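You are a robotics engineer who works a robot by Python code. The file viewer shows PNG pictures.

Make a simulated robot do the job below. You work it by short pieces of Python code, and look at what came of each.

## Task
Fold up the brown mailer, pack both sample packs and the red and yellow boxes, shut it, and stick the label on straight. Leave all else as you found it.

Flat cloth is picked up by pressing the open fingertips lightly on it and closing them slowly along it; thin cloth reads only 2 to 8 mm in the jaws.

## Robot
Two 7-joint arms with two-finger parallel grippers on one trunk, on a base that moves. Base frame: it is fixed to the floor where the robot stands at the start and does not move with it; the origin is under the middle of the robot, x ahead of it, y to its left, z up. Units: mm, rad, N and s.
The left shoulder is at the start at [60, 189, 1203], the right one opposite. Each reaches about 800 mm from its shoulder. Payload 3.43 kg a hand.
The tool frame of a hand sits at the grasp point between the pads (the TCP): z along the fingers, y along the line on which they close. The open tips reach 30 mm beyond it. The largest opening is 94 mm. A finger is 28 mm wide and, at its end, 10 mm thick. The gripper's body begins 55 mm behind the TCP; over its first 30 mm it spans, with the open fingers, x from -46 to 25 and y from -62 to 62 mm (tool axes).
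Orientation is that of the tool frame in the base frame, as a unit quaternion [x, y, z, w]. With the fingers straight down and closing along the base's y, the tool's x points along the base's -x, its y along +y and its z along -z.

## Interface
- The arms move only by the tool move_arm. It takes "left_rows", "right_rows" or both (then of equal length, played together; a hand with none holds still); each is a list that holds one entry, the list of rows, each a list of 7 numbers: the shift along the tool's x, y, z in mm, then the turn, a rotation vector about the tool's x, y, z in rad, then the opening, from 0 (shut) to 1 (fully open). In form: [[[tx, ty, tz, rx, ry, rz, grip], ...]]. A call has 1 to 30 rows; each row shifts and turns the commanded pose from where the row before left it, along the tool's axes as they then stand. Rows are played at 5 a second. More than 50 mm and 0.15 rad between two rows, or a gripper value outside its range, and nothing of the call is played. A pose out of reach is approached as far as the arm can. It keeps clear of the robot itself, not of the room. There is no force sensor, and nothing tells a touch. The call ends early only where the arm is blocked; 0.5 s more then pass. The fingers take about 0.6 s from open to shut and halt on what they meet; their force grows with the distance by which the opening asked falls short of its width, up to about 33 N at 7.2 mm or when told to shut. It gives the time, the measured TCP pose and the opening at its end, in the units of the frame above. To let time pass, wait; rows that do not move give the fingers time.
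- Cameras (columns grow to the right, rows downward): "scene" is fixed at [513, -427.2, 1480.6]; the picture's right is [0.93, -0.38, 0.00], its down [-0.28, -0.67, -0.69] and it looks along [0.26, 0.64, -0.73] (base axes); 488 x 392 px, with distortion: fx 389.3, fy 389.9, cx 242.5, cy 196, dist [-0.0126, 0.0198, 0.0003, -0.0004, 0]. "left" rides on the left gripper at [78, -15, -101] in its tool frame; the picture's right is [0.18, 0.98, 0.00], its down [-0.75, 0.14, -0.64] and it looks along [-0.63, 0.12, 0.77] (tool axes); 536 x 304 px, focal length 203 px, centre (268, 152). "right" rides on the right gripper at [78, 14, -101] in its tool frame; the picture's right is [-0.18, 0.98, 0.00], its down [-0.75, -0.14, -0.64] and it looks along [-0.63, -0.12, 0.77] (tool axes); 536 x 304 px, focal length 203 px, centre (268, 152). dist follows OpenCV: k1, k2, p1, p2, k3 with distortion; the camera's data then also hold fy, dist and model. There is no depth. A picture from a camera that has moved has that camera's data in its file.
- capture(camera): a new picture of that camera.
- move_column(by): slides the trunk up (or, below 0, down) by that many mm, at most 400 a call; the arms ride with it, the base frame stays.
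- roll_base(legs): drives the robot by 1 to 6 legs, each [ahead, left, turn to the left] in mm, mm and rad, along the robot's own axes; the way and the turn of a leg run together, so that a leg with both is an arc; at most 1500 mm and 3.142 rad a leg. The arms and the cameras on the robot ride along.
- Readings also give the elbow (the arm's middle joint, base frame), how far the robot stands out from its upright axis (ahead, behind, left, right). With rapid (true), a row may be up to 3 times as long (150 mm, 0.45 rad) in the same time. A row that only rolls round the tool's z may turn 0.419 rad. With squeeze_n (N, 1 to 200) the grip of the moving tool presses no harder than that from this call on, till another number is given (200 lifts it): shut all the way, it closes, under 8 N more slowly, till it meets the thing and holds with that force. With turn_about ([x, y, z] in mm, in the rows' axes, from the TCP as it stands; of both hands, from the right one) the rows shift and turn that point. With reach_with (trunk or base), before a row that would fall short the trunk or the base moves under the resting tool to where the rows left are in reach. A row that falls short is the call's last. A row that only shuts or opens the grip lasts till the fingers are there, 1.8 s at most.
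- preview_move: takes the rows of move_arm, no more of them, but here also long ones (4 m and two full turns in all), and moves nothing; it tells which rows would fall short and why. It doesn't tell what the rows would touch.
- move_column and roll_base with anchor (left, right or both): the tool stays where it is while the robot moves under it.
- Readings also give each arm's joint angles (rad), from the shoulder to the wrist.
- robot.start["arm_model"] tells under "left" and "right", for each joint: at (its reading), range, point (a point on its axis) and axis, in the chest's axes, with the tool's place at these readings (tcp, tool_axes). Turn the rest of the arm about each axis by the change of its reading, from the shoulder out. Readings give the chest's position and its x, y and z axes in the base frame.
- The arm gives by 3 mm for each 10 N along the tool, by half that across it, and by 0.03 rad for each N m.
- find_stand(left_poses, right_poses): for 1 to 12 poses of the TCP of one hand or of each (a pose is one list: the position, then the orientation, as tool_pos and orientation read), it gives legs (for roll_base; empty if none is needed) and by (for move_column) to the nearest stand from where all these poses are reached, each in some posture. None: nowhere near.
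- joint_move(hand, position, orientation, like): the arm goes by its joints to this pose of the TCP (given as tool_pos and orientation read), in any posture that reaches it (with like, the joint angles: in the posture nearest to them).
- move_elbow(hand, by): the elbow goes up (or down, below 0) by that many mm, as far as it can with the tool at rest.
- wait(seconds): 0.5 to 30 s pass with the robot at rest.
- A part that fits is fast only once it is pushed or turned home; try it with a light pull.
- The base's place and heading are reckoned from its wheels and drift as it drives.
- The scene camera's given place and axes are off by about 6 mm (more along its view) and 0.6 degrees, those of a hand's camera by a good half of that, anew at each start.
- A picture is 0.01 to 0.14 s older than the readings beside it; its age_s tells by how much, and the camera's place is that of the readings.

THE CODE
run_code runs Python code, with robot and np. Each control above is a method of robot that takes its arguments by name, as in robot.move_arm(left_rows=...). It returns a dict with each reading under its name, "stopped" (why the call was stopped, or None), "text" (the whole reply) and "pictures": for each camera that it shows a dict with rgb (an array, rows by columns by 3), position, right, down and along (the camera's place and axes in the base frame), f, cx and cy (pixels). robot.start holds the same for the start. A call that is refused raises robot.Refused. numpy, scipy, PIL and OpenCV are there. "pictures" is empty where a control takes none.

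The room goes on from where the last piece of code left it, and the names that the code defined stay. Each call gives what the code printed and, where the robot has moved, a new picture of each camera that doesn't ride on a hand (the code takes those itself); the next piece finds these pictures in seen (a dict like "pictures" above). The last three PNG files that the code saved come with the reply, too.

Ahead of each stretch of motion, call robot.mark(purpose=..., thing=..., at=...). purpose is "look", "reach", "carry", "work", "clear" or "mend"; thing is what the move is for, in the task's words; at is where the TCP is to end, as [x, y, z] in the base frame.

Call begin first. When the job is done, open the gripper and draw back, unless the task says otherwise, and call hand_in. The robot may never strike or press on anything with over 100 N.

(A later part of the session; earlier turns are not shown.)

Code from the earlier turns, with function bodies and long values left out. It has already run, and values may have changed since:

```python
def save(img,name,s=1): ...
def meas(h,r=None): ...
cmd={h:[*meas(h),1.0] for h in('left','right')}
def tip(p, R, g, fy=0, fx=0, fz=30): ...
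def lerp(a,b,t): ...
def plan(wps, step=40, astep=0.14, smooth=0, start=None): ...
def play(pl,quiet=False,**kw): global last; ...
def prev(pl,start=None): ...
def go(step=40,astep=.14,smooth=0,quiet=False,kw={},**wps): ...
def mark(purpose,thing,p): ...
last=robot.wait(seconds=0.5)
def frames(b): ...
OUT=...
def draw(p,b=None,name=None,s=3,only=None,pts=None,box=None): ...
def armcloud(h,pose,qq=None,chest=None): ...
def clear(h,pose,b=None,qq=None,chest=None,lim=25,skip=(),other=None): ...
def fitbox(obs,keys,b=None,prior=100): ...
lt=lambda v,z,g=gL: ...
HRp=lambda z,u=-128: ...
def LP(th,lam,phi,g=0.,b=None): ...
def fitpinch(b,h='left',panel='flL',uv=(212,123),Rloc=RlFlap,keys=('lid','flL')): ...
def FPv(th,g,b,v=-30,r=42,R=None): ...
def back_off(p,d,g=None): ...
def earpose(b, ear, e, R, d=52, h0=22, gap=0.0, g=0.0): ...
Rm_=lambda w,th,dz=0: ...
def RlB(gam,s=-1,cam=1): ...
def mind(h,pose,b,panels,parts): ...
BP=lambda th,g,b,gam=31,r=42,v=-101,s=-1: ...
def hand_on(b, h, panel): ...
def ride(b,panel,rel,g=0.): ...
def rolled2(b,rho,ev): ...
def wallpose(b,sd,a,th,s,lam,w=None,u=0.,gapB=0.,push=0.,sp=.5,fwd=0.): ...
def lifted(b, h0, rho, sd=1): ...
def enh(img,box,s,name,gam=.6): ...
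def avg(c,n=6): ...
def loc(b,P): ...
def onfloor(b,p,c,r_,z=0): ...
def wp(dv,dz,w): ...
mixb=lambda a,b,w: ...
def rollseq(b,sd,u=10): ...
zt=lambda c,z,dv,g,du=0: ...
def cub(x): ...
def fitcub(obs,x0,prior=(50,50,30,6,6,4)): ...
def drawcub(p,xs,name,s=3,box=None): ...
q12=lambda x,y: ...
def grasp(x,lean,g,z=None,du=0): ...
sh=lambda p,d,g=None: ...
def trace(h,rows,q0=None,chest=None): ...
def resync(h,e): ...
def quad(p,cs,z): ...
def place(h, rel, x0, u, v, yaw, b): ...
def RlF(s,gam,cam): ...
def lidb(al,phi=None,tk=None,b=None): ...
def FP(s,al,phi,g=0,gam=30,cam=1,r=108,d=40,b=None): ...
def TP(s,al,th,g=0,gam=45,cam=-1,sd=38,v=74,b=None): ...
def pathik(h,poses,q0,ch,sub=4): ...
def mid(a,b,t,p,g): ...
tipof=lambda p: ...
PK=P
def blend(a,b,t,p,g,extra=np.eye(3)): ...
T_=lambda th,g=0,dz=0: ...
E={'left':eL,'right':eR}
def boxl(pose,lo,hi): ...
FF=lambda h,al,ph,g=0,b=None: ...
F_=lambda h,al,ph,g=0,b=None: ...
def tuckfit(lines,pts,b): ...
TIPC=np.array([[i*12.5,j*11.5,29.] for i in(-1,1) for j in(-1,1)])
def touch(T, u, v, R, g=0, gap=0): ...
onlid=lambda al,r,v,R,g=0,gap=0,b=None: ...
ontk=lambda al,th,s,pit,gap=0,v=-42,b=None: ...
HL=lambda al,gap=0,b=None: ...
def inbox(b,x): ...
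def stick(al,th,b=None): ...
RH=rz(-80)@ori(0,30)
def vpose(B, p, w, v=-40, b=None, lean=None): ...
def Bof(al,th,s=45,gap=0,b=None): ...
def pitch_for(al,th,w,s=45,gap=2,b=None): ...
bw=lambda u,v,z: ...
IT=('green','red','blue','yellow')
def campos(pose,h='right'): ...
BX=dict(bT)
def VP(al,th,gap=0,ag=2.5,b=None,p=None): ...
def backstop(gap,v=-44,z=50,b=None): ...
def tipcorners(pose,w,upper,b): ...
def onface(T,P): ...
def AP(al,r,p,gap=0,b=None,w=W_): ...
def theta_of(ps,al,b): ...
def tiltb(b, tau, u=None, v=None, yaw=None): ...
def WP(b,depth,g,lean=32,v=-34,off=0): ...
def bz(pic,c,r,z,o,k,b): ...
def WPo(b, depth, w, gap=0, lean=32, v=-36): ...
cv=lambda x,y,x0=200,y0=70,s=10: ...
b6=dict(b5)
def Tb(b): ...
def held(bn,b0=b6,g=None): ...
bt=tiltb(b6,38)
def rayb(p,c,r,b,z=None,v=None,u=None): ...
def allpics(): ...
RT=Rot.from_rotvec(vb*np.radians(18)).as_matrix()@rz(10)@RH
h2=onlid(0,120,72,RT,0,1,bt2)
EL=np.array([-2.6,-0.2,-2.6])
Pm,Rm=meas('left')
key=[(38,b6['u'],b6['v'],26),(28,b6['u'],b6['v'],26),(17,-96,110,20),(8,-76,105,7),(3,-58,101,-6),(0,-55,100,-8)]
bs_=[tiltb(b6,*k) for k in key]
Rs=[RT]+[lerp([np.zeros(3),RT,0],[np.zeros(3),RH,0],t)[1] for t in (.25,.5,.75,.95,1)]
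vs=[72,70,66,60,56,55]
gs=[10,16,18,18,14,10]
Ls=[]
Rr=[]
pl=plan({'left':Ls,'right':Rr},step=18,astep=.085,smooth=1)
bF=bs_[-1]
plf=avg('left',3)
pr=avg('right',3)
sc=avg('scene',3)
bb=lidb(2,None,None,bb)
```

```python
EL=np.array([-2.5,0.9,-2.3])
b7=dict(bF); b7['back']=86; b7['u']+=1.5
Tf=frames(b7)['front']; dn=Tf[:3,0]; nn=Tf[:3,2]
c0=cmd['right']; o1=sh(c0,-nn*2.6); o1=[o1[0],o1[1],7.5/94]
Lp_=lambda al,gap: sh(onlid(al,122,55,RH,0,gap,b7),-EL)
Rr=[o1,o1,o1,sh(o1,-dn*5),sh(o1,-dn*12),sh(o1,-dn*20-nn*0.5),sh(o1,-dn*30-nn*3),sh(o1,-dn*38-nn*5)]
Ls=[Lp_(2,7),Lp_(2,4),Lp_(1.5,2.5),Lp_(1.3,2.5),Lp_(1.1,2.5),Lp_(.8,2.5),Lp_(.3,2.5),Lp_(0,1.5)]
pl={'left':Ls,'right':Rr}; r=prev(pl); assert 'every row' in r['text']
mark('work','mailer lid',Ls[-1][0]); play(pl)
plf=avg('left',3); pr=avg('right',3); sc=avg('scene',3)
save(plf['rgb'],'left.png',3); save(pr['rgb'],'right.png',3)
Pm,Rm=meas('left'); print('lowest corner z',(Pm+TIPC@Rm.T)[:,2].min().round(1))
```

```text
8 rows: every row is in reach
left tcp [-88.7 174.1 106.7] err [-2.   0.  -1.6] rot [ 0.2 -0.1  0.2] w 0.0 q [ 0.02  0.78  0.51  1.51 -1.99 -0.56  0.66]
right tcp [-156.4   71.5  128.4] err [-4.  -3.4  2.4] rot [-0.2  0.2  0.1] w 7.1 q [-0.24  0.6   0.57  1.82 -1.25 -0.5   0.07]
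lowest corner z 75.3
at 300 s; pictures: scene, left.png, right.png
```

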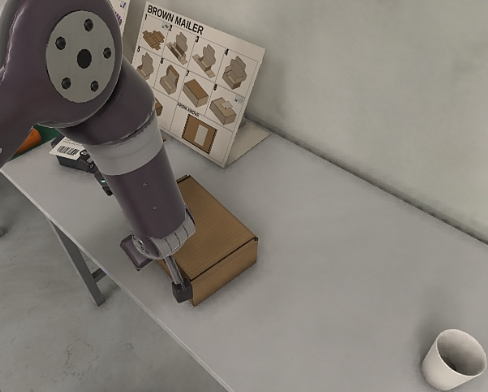

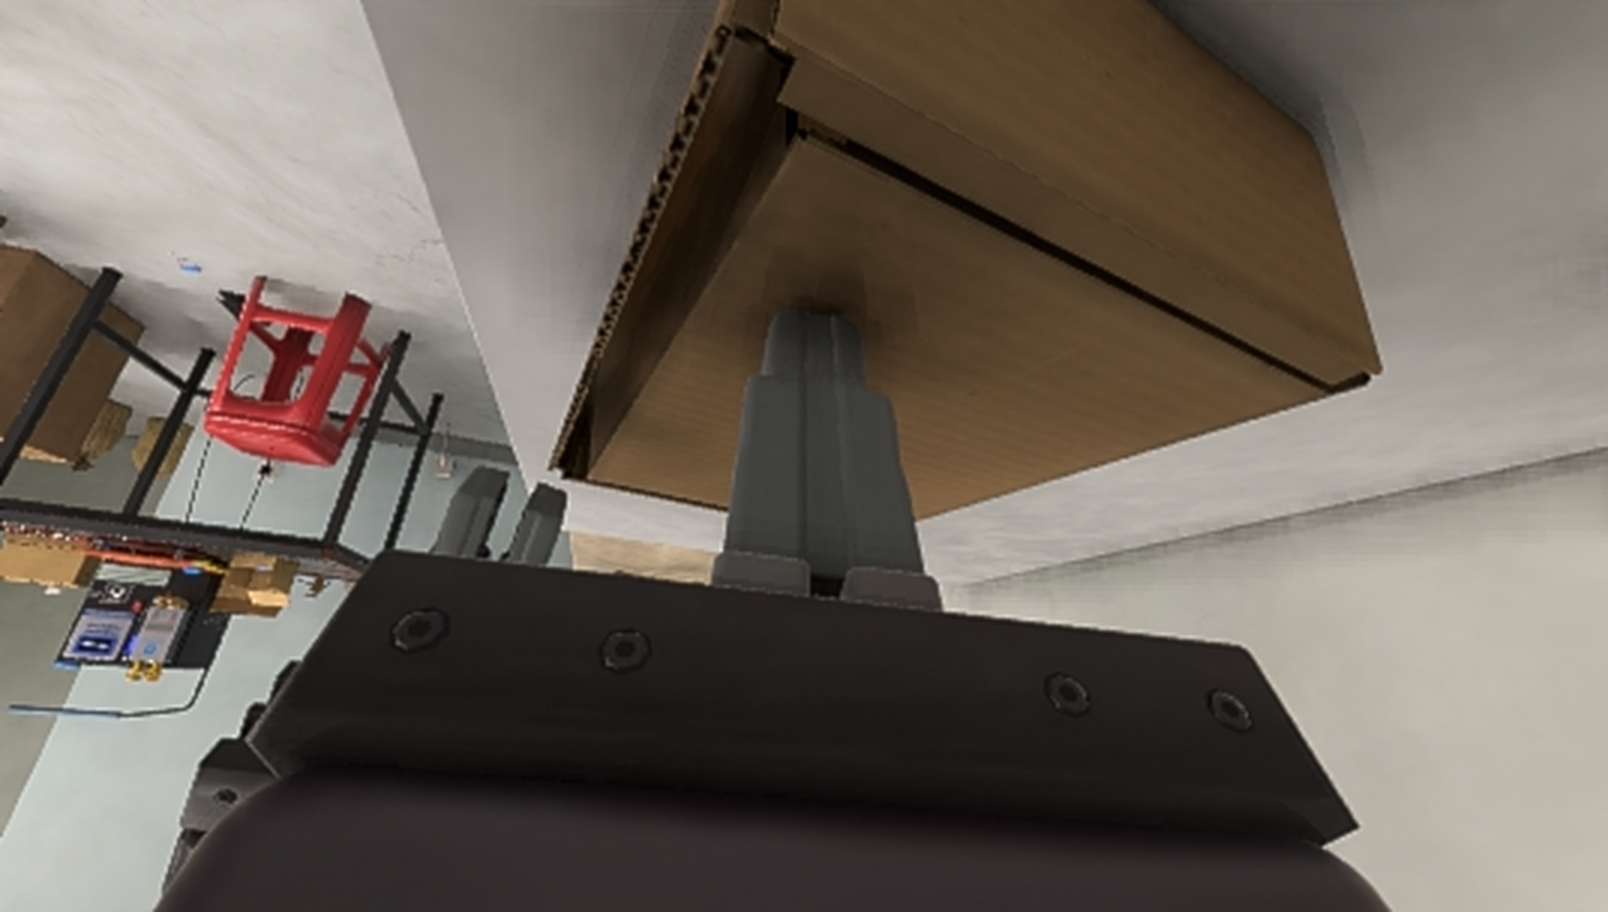

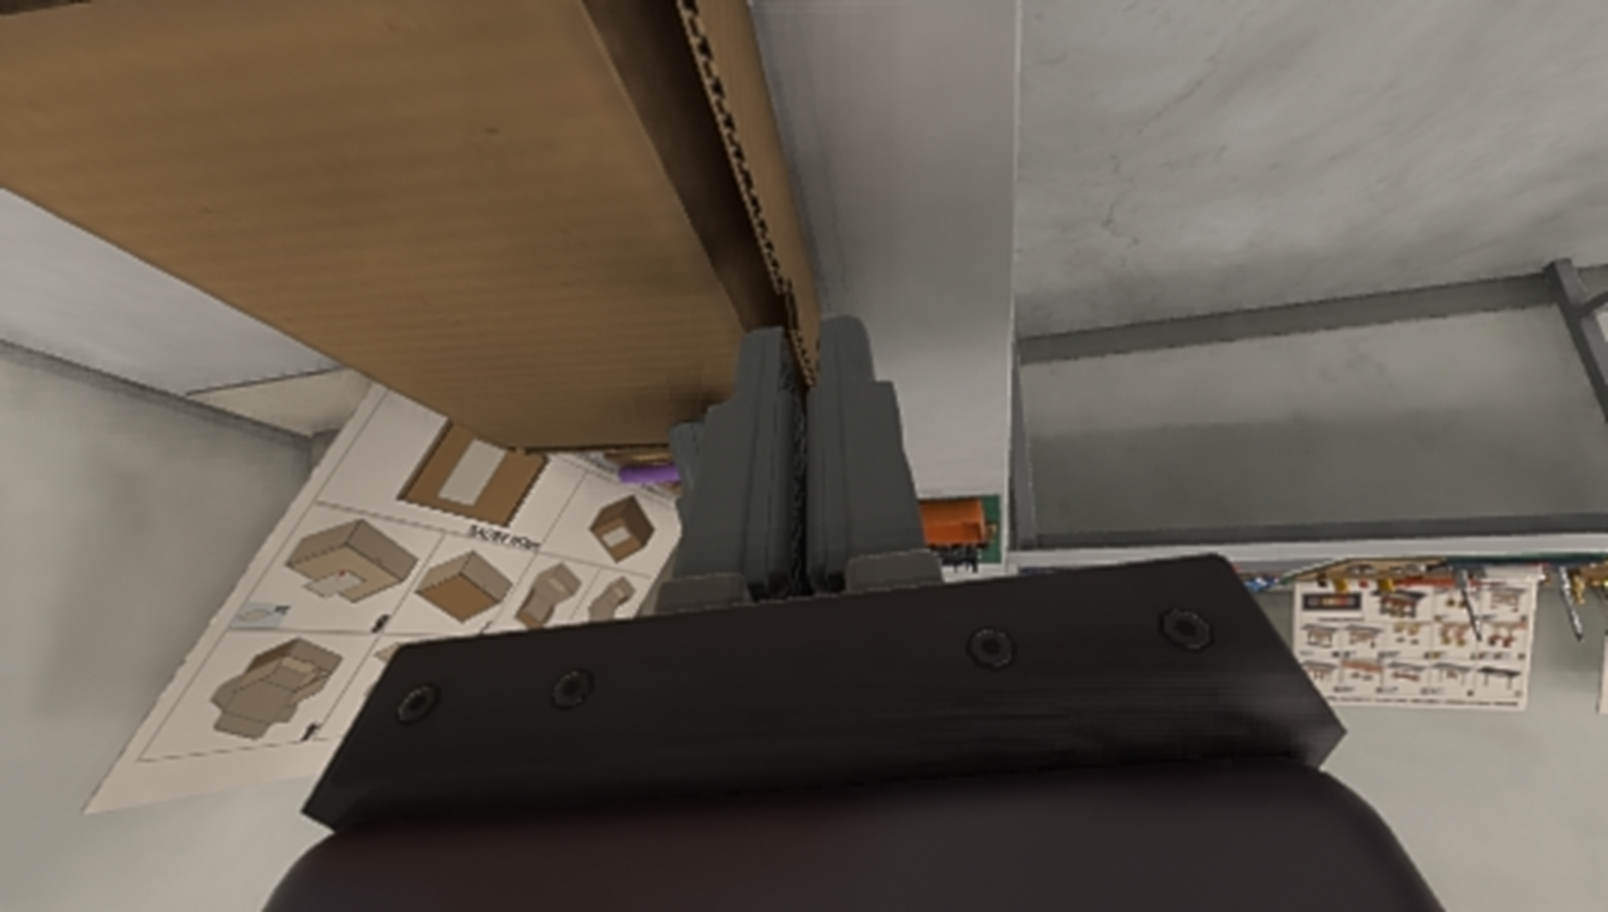

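```python
plf0=plf
a=sh(cmd['left'],[0,0,-3.5]); mark('work','mailer lid',a[0]); go(left=[a],step=2)
plf=avg('left',4); pr=avg('right',3); sc=avg('scene',4)
save(plf['rgb'],'left.png',3)
enh(plf['rgb'],(215,0,335,85),11,'a.png',.6)
enh(sc['rgb'],(150,160,280,320),7,'s.png',.7)
Pm,Rm=meas('left'); print('lowest corner z',(Pm+TIPC@Rm.T)[:,2].min().round(1))
```

```text
left tcp [-89.2 174.4 104. ] err [-2.5  0.4 -0.8] rot [ 0.2 -0.3  0. ] w 0.0 q [ 0.02  0.78  0.51  1.5  -1.98 -0.56  0.65]
right tcp [-156.    71.4  128.1] err [-3.6 -3.5  2.1] rot [-0.1  0.2  0.1] w 7.1 q [-0.24  0.6   0.57  1.82 -1.25 -0.5   0.07]
lowest corner z 72.6
at 300 s; pictures: scene, left.png, a.png, s.png
```

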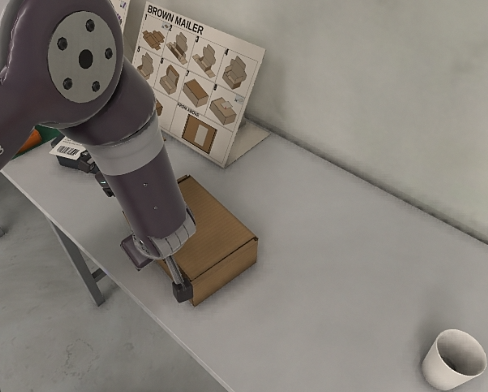

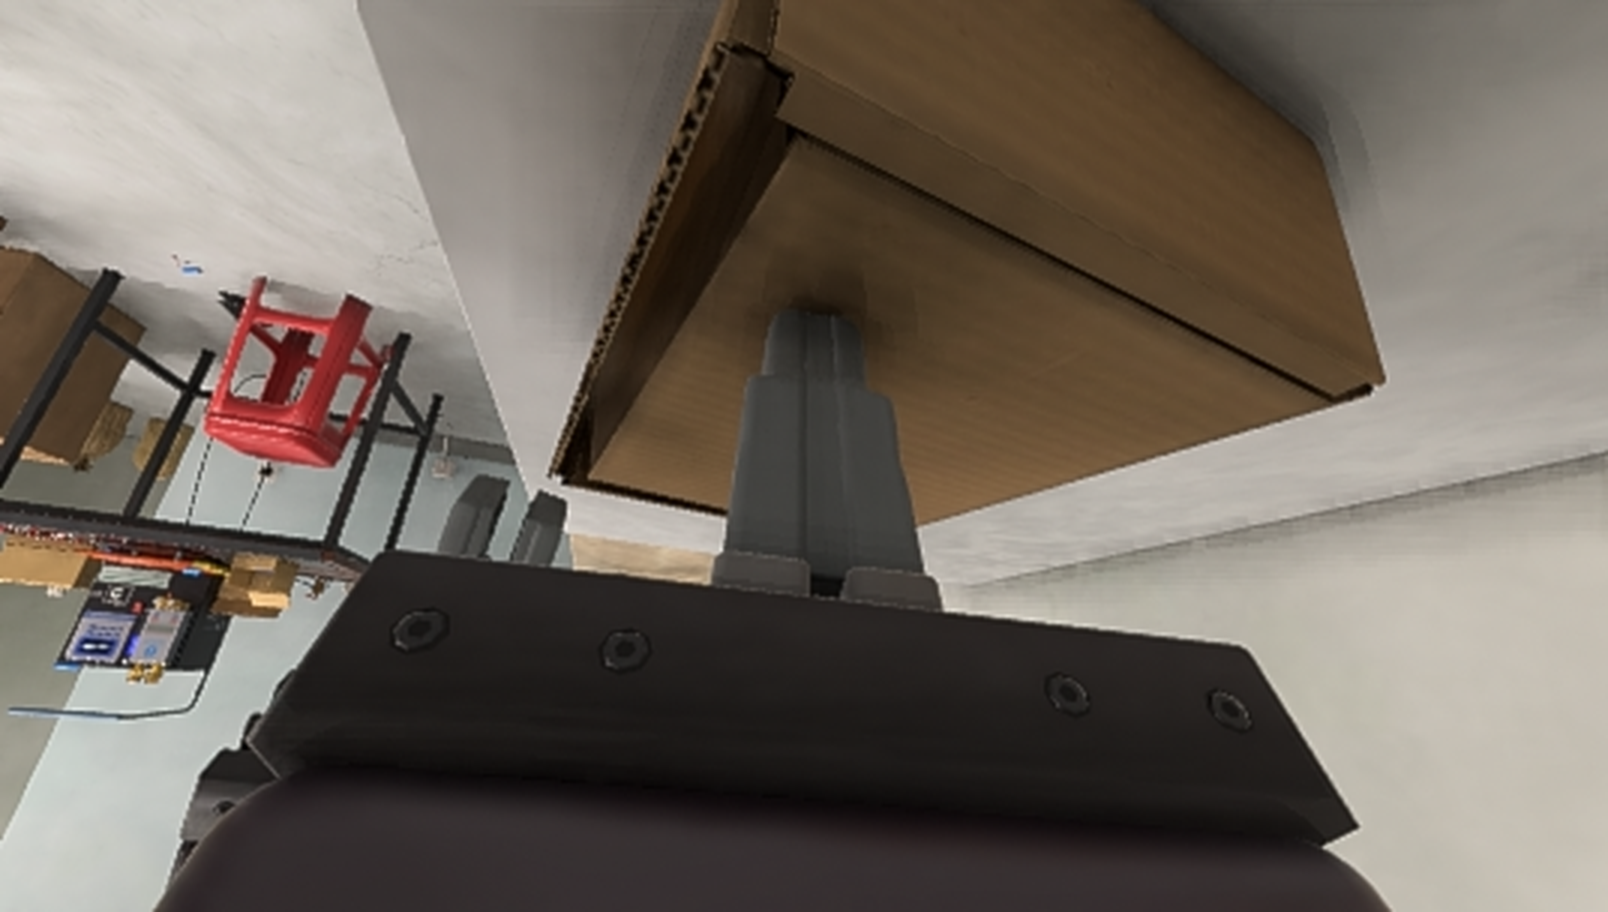

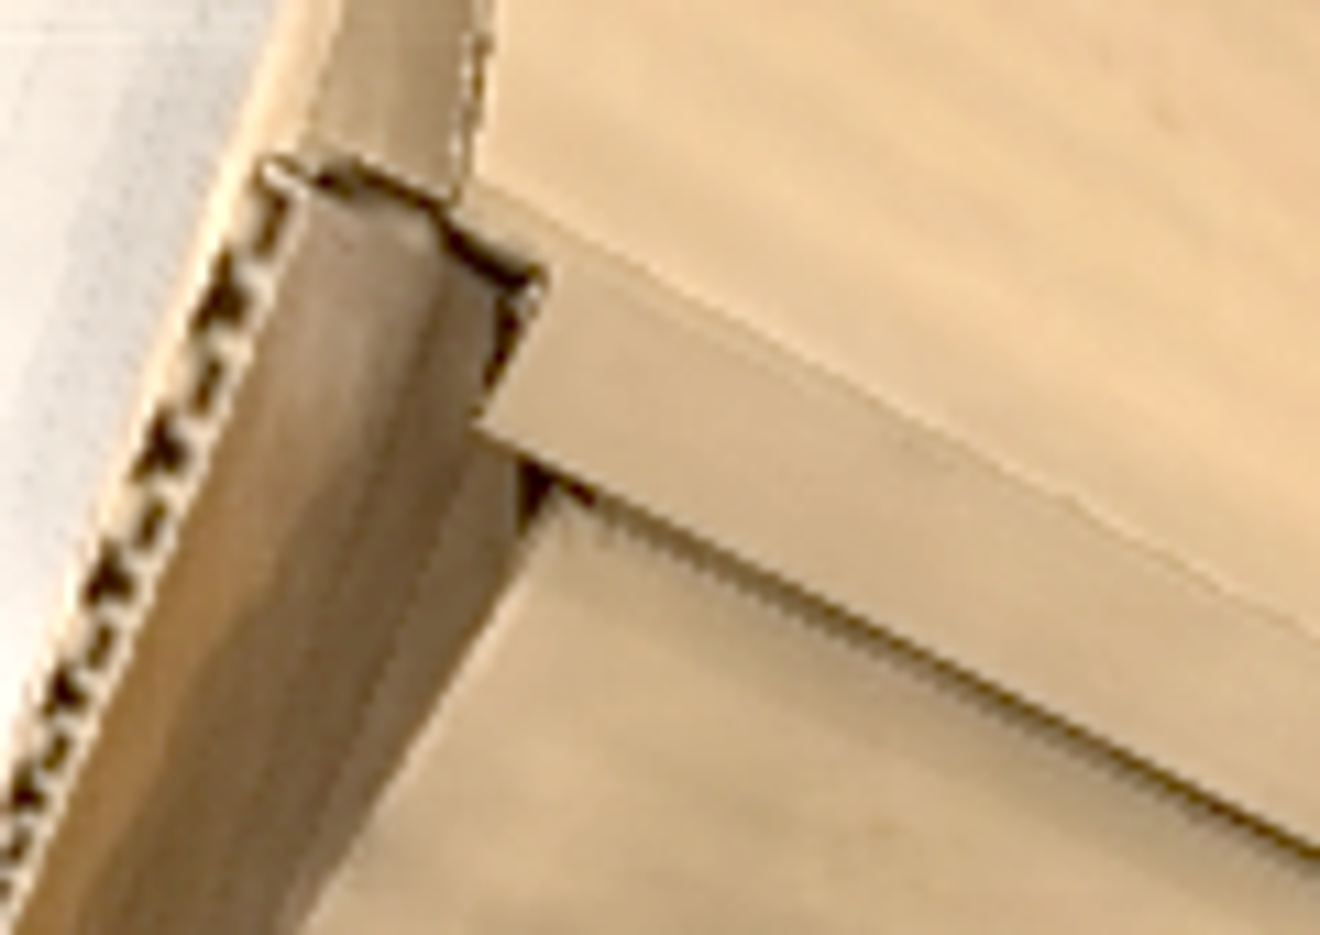

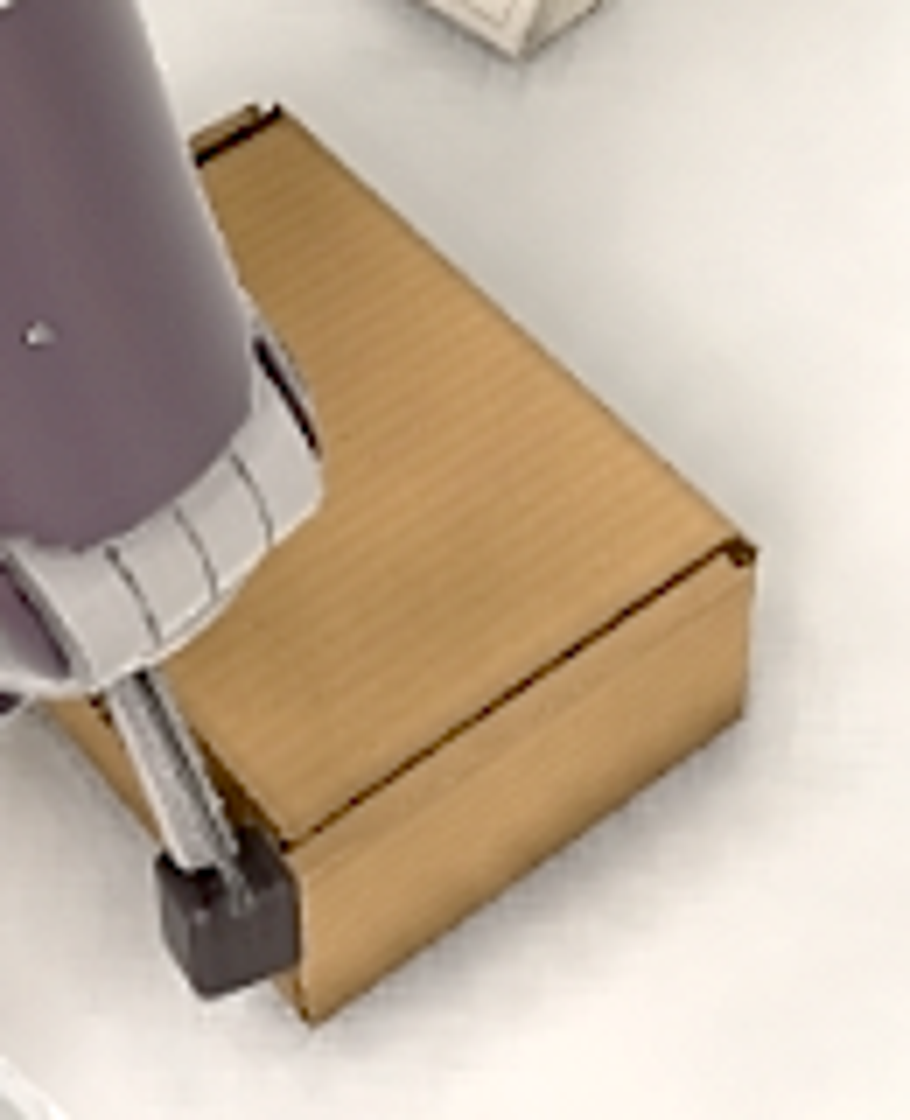

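```python
print({k:round(float(v),1) for k,v in BX.items()})
print({k:v for k,v in OUT.items() if k in('front','outL','spL','lid','feL','back')})
b8=lidb(-1,None,None,b7)
draw(plf,b8,'left.png',only=['front','lid','outL','spL','back']); draw(pr,b8,'right.png',only=['front','lid','outL','spL'])
```

```text
{'u': -107.4, 'v': 111.5, 'z': 0.0, 'yaw': 26.0, 'roll': 0.0, 'pitch': 0.0, 'front': 82.0, 'back': 85.0, 'lid': 55.6, 'tuck': 60.8, 'feL': 90.0, 'feR': 90.0, 'beL': 90.0, 'beR': 90.0, 'flL': 86.6, 'flR': 85.8, 'outL': 90.0, 'outR': 90.0, 'spL': 90.0, 'spR': 90.0, 'inL': 90.0, 'inR': 90.0}
{'front': [[(-75.8, -115), (-149, -115), (-149, -10.5), (-142, -7.5), (-138.8, 0), (-142, 7.5), (-149, 10.5), (-149, 115), (-75.8, 115)]], 'back': [[(75.8, -115), (148.5, -115), (148.5, 115), (75.8, 115)]], 'lid': [[(148.5, -107), (297, -107), (297, 107), (148.5, 107)]], 'feL': [[(-79, 115), (-79, 183), (-83, 187), (-131, 187), (-143, 163), (-146.5, 115)]], 'outL': [[(-77.5, 118), (-77.5, 191.5), (77.5, 191.5), (77.5, 118)]], 'spL': [[(-74.5, 191.5), (-74.5, 198), (74.5, 198), (74.5, 191.5)]]}
at 300 s; pictures: left.png, right.png
```

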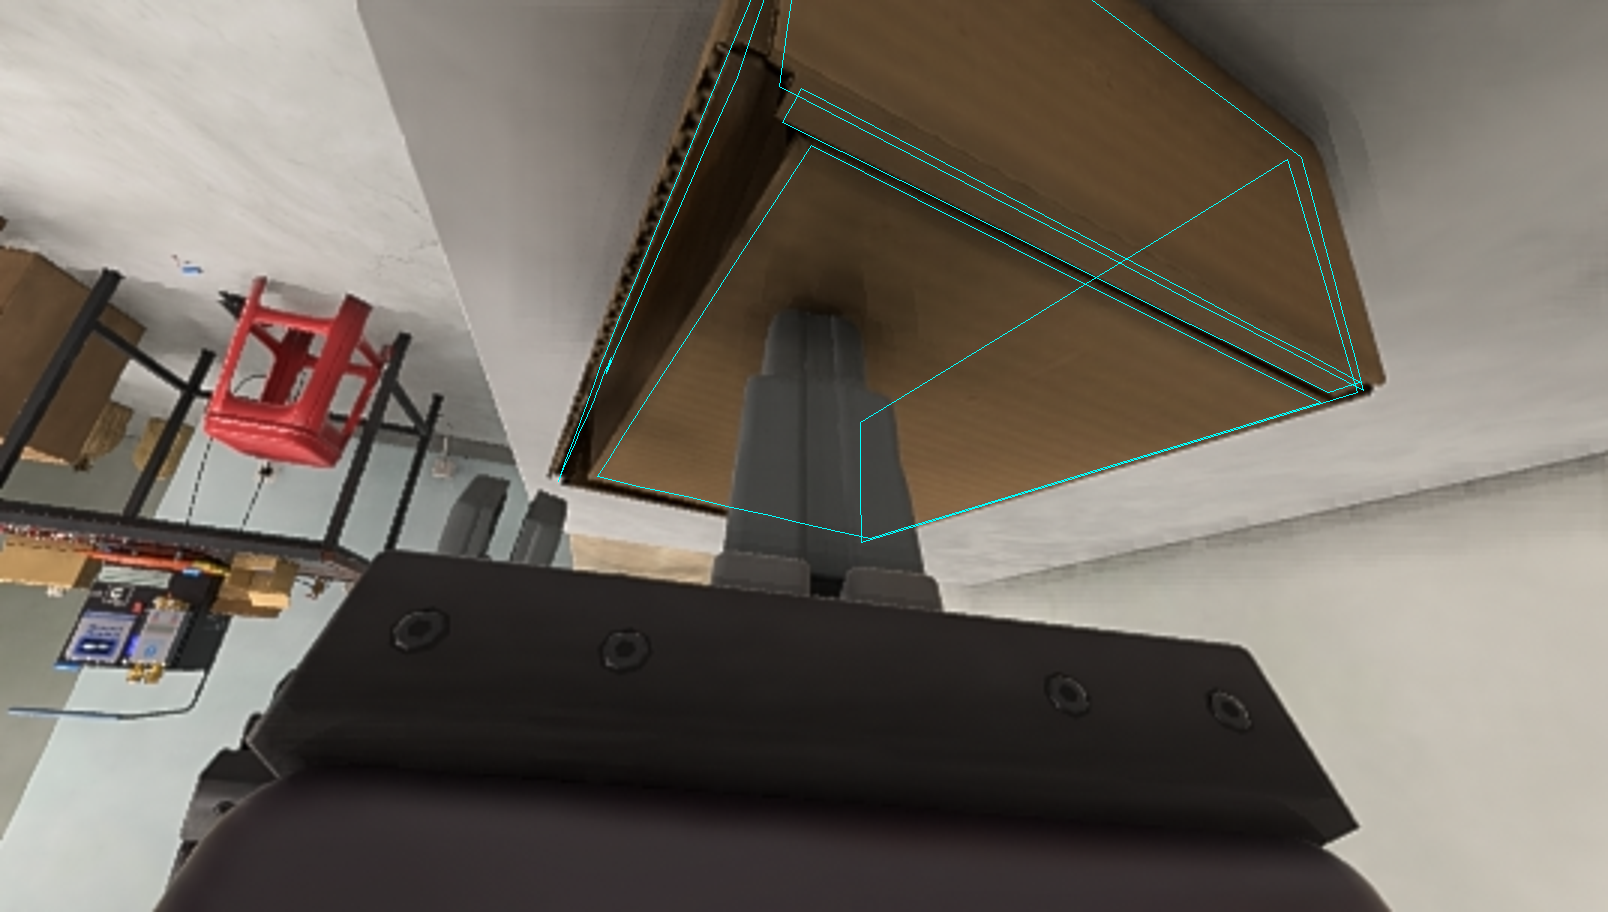

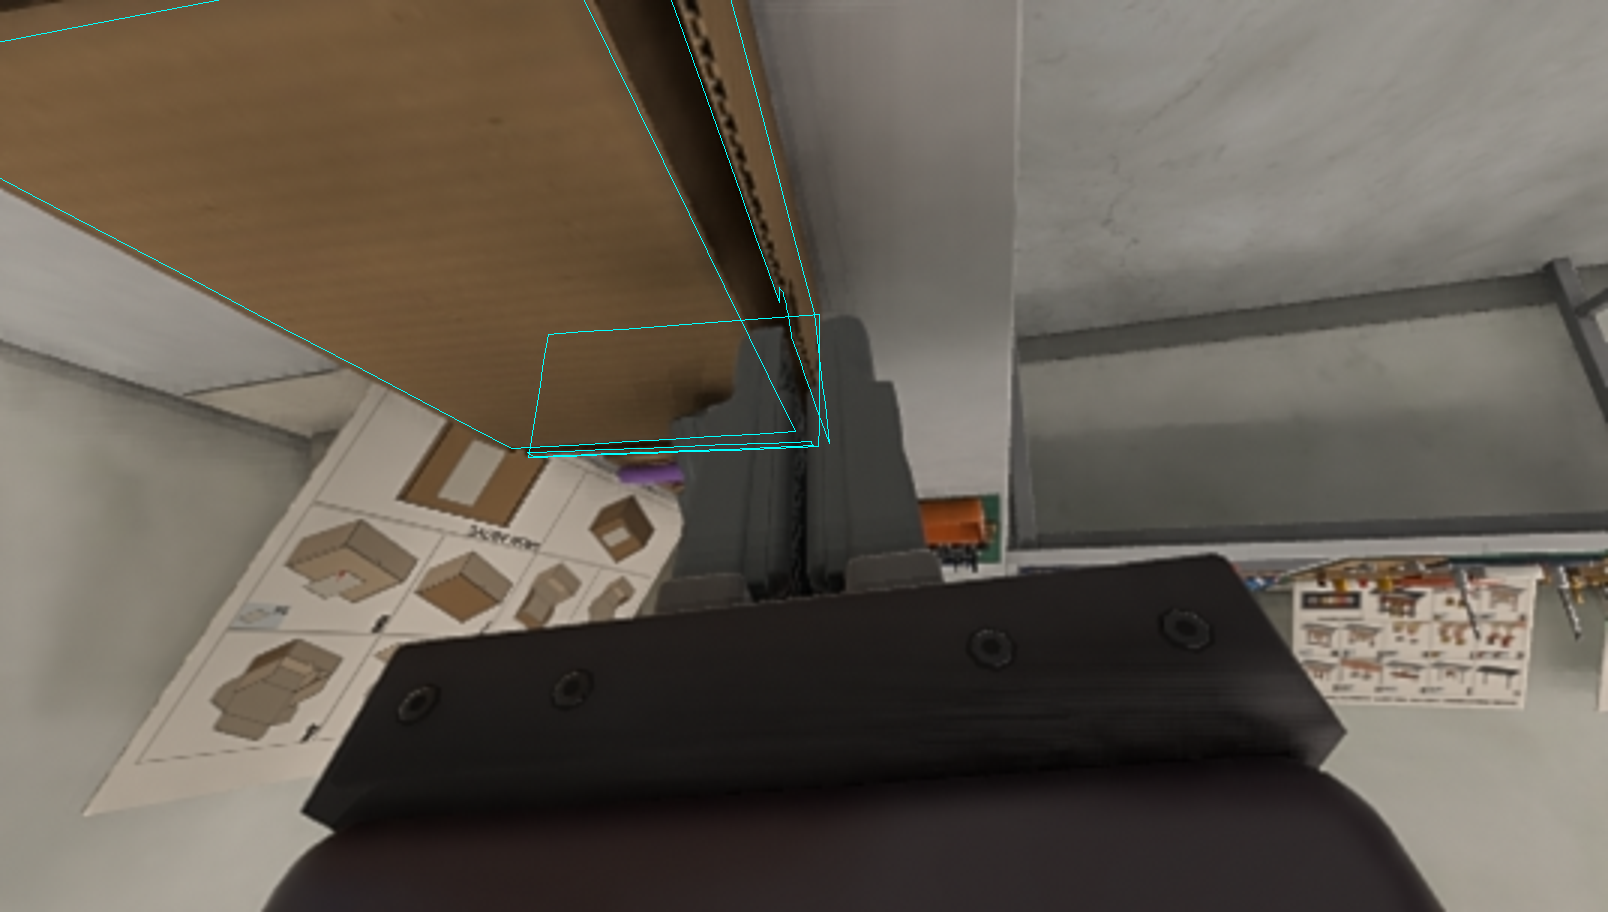

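```python
enh(PK['right']['rgb'],(140,0,240,70),13,'a.png',.6)
enh(PK['scene']['rgb'],(90,150,270,310),7,'b.png',.7)
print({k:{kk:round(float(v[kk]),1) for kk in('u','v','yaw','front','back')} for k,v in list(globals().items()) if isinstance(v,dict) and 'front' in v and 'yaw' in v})
```

```text
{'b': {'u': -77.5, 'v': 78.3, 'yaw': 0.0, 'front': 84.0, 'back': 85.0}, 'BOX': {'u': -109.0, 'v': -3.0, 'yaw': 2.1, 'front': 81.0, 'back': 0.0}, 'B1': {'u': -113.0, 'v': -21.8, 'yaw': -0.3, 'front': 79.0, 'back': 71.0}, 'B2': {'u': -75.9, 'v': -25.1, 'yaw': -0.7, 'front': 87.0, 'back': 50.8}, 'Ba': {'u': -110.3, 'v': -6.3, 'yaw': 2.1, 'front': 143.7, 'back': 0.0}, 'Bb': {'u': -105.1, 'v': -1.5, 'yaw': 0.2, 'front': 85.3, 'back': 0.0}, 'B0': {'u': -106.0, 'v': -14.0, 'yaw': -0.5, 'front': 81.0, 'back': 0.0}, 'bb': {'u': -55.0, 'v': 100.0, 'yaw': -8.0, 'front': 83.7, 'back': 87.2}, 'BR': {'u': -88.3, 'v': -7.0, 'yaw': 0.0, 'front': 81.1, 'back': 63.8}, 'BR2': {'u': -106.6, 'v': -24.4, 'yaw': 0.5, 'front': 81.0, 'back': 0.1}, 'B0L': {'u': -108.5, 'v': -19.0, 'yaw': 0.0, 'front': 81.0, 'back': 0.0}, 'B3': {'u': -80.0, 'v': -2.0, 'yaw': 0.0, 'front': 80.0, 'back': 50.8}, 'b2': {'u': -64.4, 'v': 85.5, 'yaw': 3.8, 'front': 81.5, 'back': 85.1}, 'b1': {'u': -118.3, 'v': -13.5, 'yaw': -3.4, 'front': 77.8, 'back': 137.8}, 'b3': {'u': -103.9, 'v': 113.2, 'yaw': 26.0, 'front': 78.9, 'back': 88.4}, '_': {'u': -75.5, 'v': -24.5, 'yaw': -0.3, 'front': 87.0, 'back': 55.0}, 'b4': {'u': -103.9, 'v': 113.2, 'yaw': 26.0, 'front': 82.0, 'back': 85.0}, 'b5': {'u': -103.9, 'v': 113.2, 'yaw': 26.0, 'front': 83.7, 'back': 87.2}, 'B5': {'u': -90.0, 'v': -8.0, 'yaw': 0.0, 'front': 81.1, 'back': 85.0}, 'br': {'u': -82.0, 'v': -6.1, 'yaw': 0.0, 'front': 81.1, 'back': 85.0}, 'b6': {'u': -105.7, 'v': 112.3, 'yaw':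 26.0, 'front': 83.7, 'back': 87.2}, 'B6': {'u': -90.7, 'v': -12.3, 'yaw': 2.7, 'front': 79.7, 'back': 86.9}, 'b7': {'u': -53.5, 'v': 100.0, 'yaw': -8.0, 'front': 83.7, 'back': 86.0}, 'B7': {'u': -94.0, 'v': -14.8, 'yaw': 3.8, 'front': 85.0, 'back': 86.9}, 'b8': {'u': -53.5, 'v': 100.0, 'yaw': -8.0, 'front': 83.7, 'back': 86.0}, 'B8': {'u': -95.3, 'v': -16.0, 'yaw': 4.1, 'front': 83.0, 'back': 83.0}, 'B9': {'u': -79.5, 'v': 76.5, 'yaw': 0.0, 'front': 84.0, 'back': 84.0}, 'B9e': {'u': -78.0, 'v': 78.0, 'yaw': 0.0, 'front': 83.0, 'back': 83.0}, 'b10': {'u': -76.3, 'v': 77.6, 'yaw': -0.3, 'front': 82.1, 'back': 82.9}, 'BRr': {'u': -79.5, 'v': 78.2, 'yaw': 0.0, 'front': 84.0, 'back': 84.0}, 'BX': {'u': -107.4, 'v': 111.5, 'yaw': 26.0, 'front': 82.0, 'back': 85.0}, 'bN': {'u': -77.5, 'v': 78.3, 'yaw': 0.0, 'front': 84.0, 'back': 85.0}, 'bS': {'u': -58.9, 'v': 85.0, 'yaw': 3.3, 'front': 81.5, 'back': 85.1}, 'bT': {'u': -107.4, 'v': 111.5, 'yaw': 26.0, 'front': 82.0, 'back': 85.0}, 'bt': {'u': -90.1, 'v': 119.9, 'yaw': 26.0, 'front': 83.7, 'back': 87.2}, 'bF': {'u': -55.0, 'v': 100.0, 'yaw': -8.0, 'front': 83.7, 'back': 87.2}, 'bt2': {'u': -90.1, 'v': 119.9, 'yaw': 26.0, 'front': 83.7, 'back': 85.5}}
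at 300 s; pictures: a.png, b.png
```

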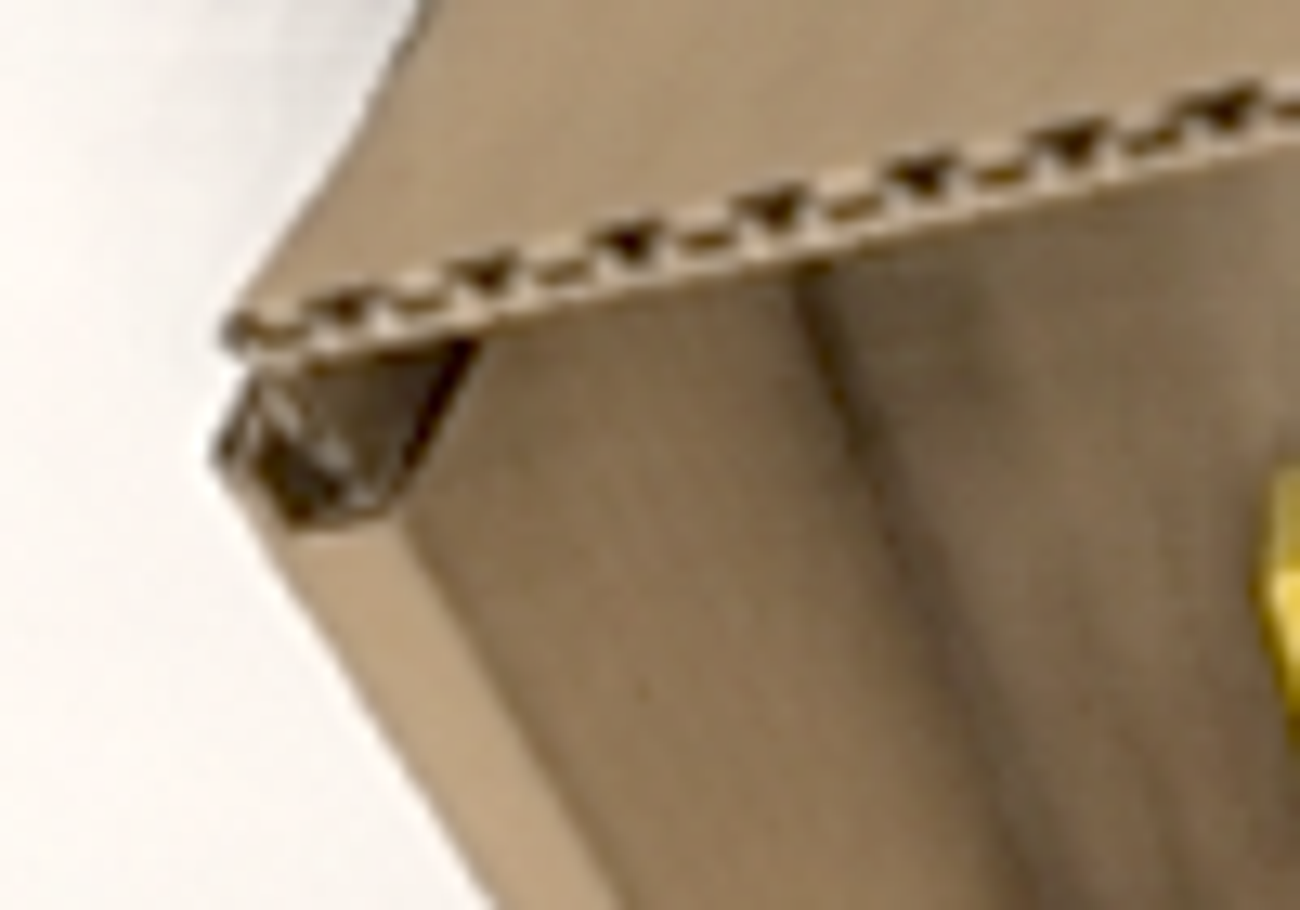

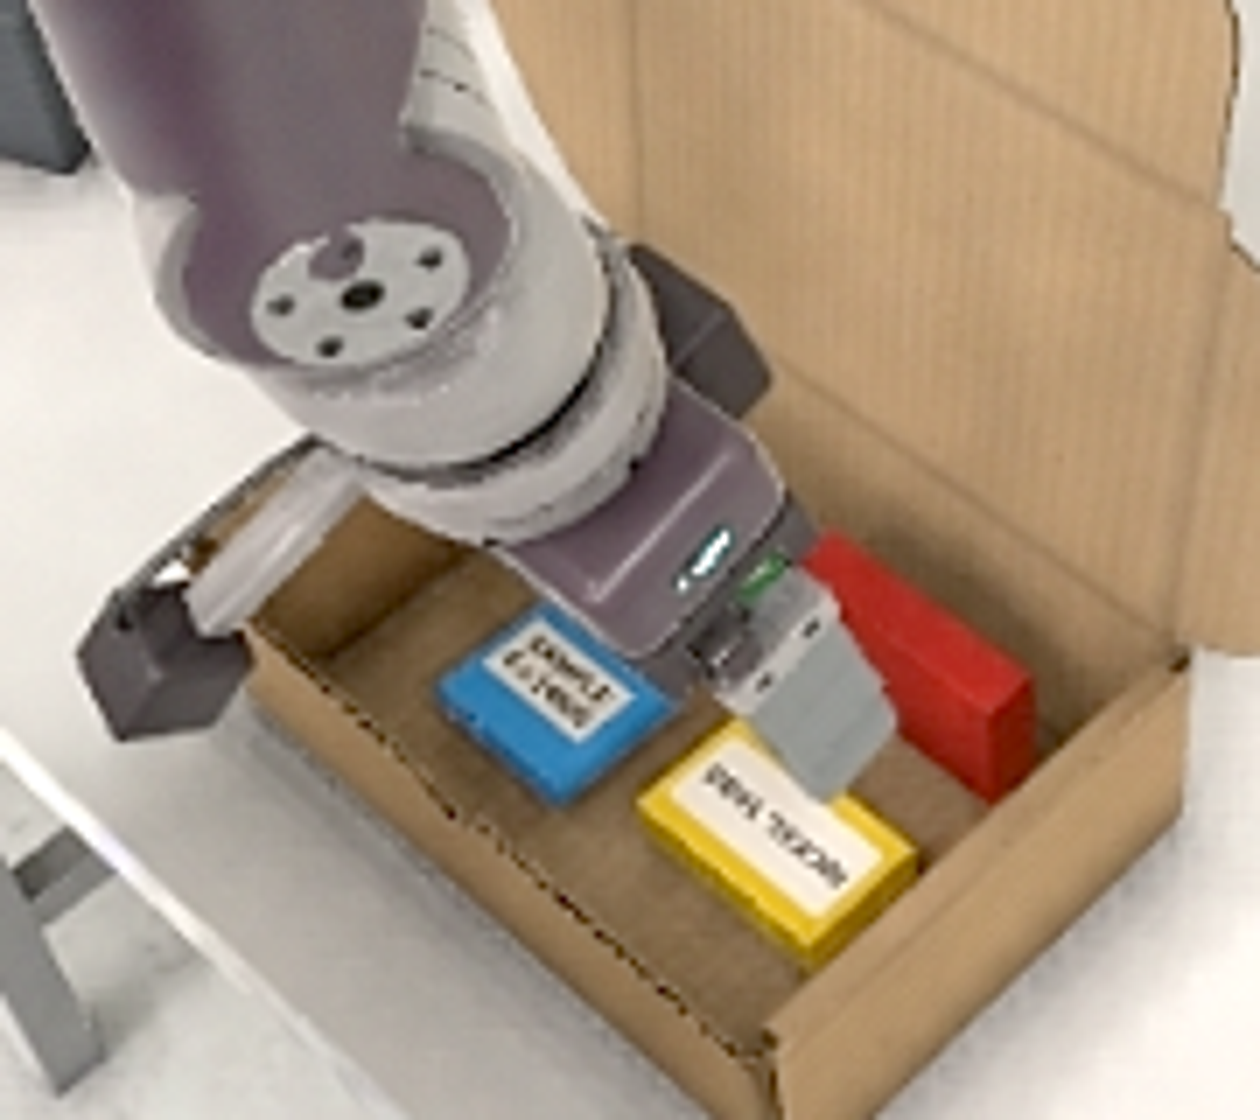

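```python
c11=lambda x,y:cv(x,y,215,0,11)
for nm,(x,y),z in [('rim out',(215,215),72),('rim out2',(40,620),72),('rim in',(300,205),72),('rim in2',(20,920),72),('spine front in',(478,425),74.5),('spine front out',(545,270),74.5),('outer wall end top',(455,205),72),('ridge',(540,530),72),('ridge2',(300,925),72)]:
    print(nm,rayb(plf,*c11(x,y),b7,z=z).round(1))
for nm,(x,y),z in [('far rim out',(549,472),72),('far ridge',(590,476),72),('back outer top',(1385,381),73),('back spine in',(1335,397),74.5),('back edge',(925,523),74.5)]:
    print(nm,rayb(plf,x,y,b7,z=z).round(1))
for nm,(x,y),z in [('R rim out',(697,0),72),('R rim in',(674,0),72),('R rim out',(785,270),72),('R ridge',(583,0),72),('R ridge',(745,325),72),('R back',(0,188),74.5),('R back',(505,449),74.5)]:
    print(nm,rayb(pr,x,y,b7,z=z).round(1))
Pm,Rm=meas('right'); w=last['right_width']; print(inbox(b7,Pm+Rm@[14,-(w/2+10),30]).round(1), inbox(b7,Pm+Rm@[14,-(w/2+13.5),14]).round(1))
```

```text
rim out [-88.  115.1  72. ]
rim out2 [-88.9  92.5  72. ]
rim in [-85.4 117.1  72. ]
rim in2 [-84.7  71.1  72. ]
spine front in [-76.5 114.1  74.5]
spine front out [-77.1 121.2  74.5]
outer wall end top [-80.4 120.   72. ]
ridge [-71.5 108.8  72. ]
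ridge2 [-71.5  79.1  72. ]
far rim out [ -88.2 -102.8   72. ]
far ridge [-71.7 -95.7  72. ]
back outer top [ 75.4 122.1  73. ]
back spine in [ 72.5 113.4  74.5]
back edge [ 73.9 -48.4  74.5]
R rim out [-87.  -97.3  72. ]
R rim in [-83.4 -97.8  72. ]
R rim out [-87.6 -25.6  72. ]
R ridge [-69.1 -99.9  72. ]
R ridge [-69.9   0.8  72. ]
R back [ 78.  -82.3  74.5]
R back [77.3 97.4 74.5]
[-80.5 -38.6  96.9] [-78.5 -47.  110.7]
at 300 s; pictures: none, as the robot has not moved
```

```python
ER=np.array([-3.8,-3.0,2.2]); R_=cmd['right'][1]; T7=Tb(b7)
def backat(u,z,v=-30): return sh(tip((T7@[u,v,z,1])[:3],R_,0,fy=-10,fx=14),-ER)
cl=cmd['left']; lp=sh(cl,[0,0,-1.5])
Rr=[backat(-93,88,-35),backat(-95,72),backat(-92,62),backat(-86,62),backat(-81.5,62),backat(-78,62)]
Ls=[cl,cl,lp,lp,lp,lp]
pl={'left':Ls,'right':Rr}; r=prev(pl); assert 'every row' in r['text']
mark('work','mailer front wall',Rr[-1][0]); play(pl)
plf=avg('left',4); pr=avg('right',3)
save(plf['rgb'],'left.png',3); save(pr['rgb'],'right.png',3)
enh(plf['rgb'],(215,0,335,85),11,'a.png',.6)
Pm,Rm=meas('left'); print('lowest corner z',(Pm+TIPC@Rm.T)[:,2].min().round(1))
```

```text
6 rows: every row is in reach
left tcp [-90.  175.  102.3] err [-3.3  1.  -1. ] rot [ 0.2 -0.3  0. ] w 0.0 q [ 0.02  0.79  0.51  1.5  -1.98 -0.56  0.65]
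right tcp [-150.4   78.8   93.6] err [-5.3 -3.3  2.2] rot [0.1 0.3 0.3] w 0.0 q [-0.26  0.71  0.6   1.7  -1.2  -0.51  0.02]
lowest corner z 70.9
at 302 s; pictures: scene, left.png, right.png, a.png
```

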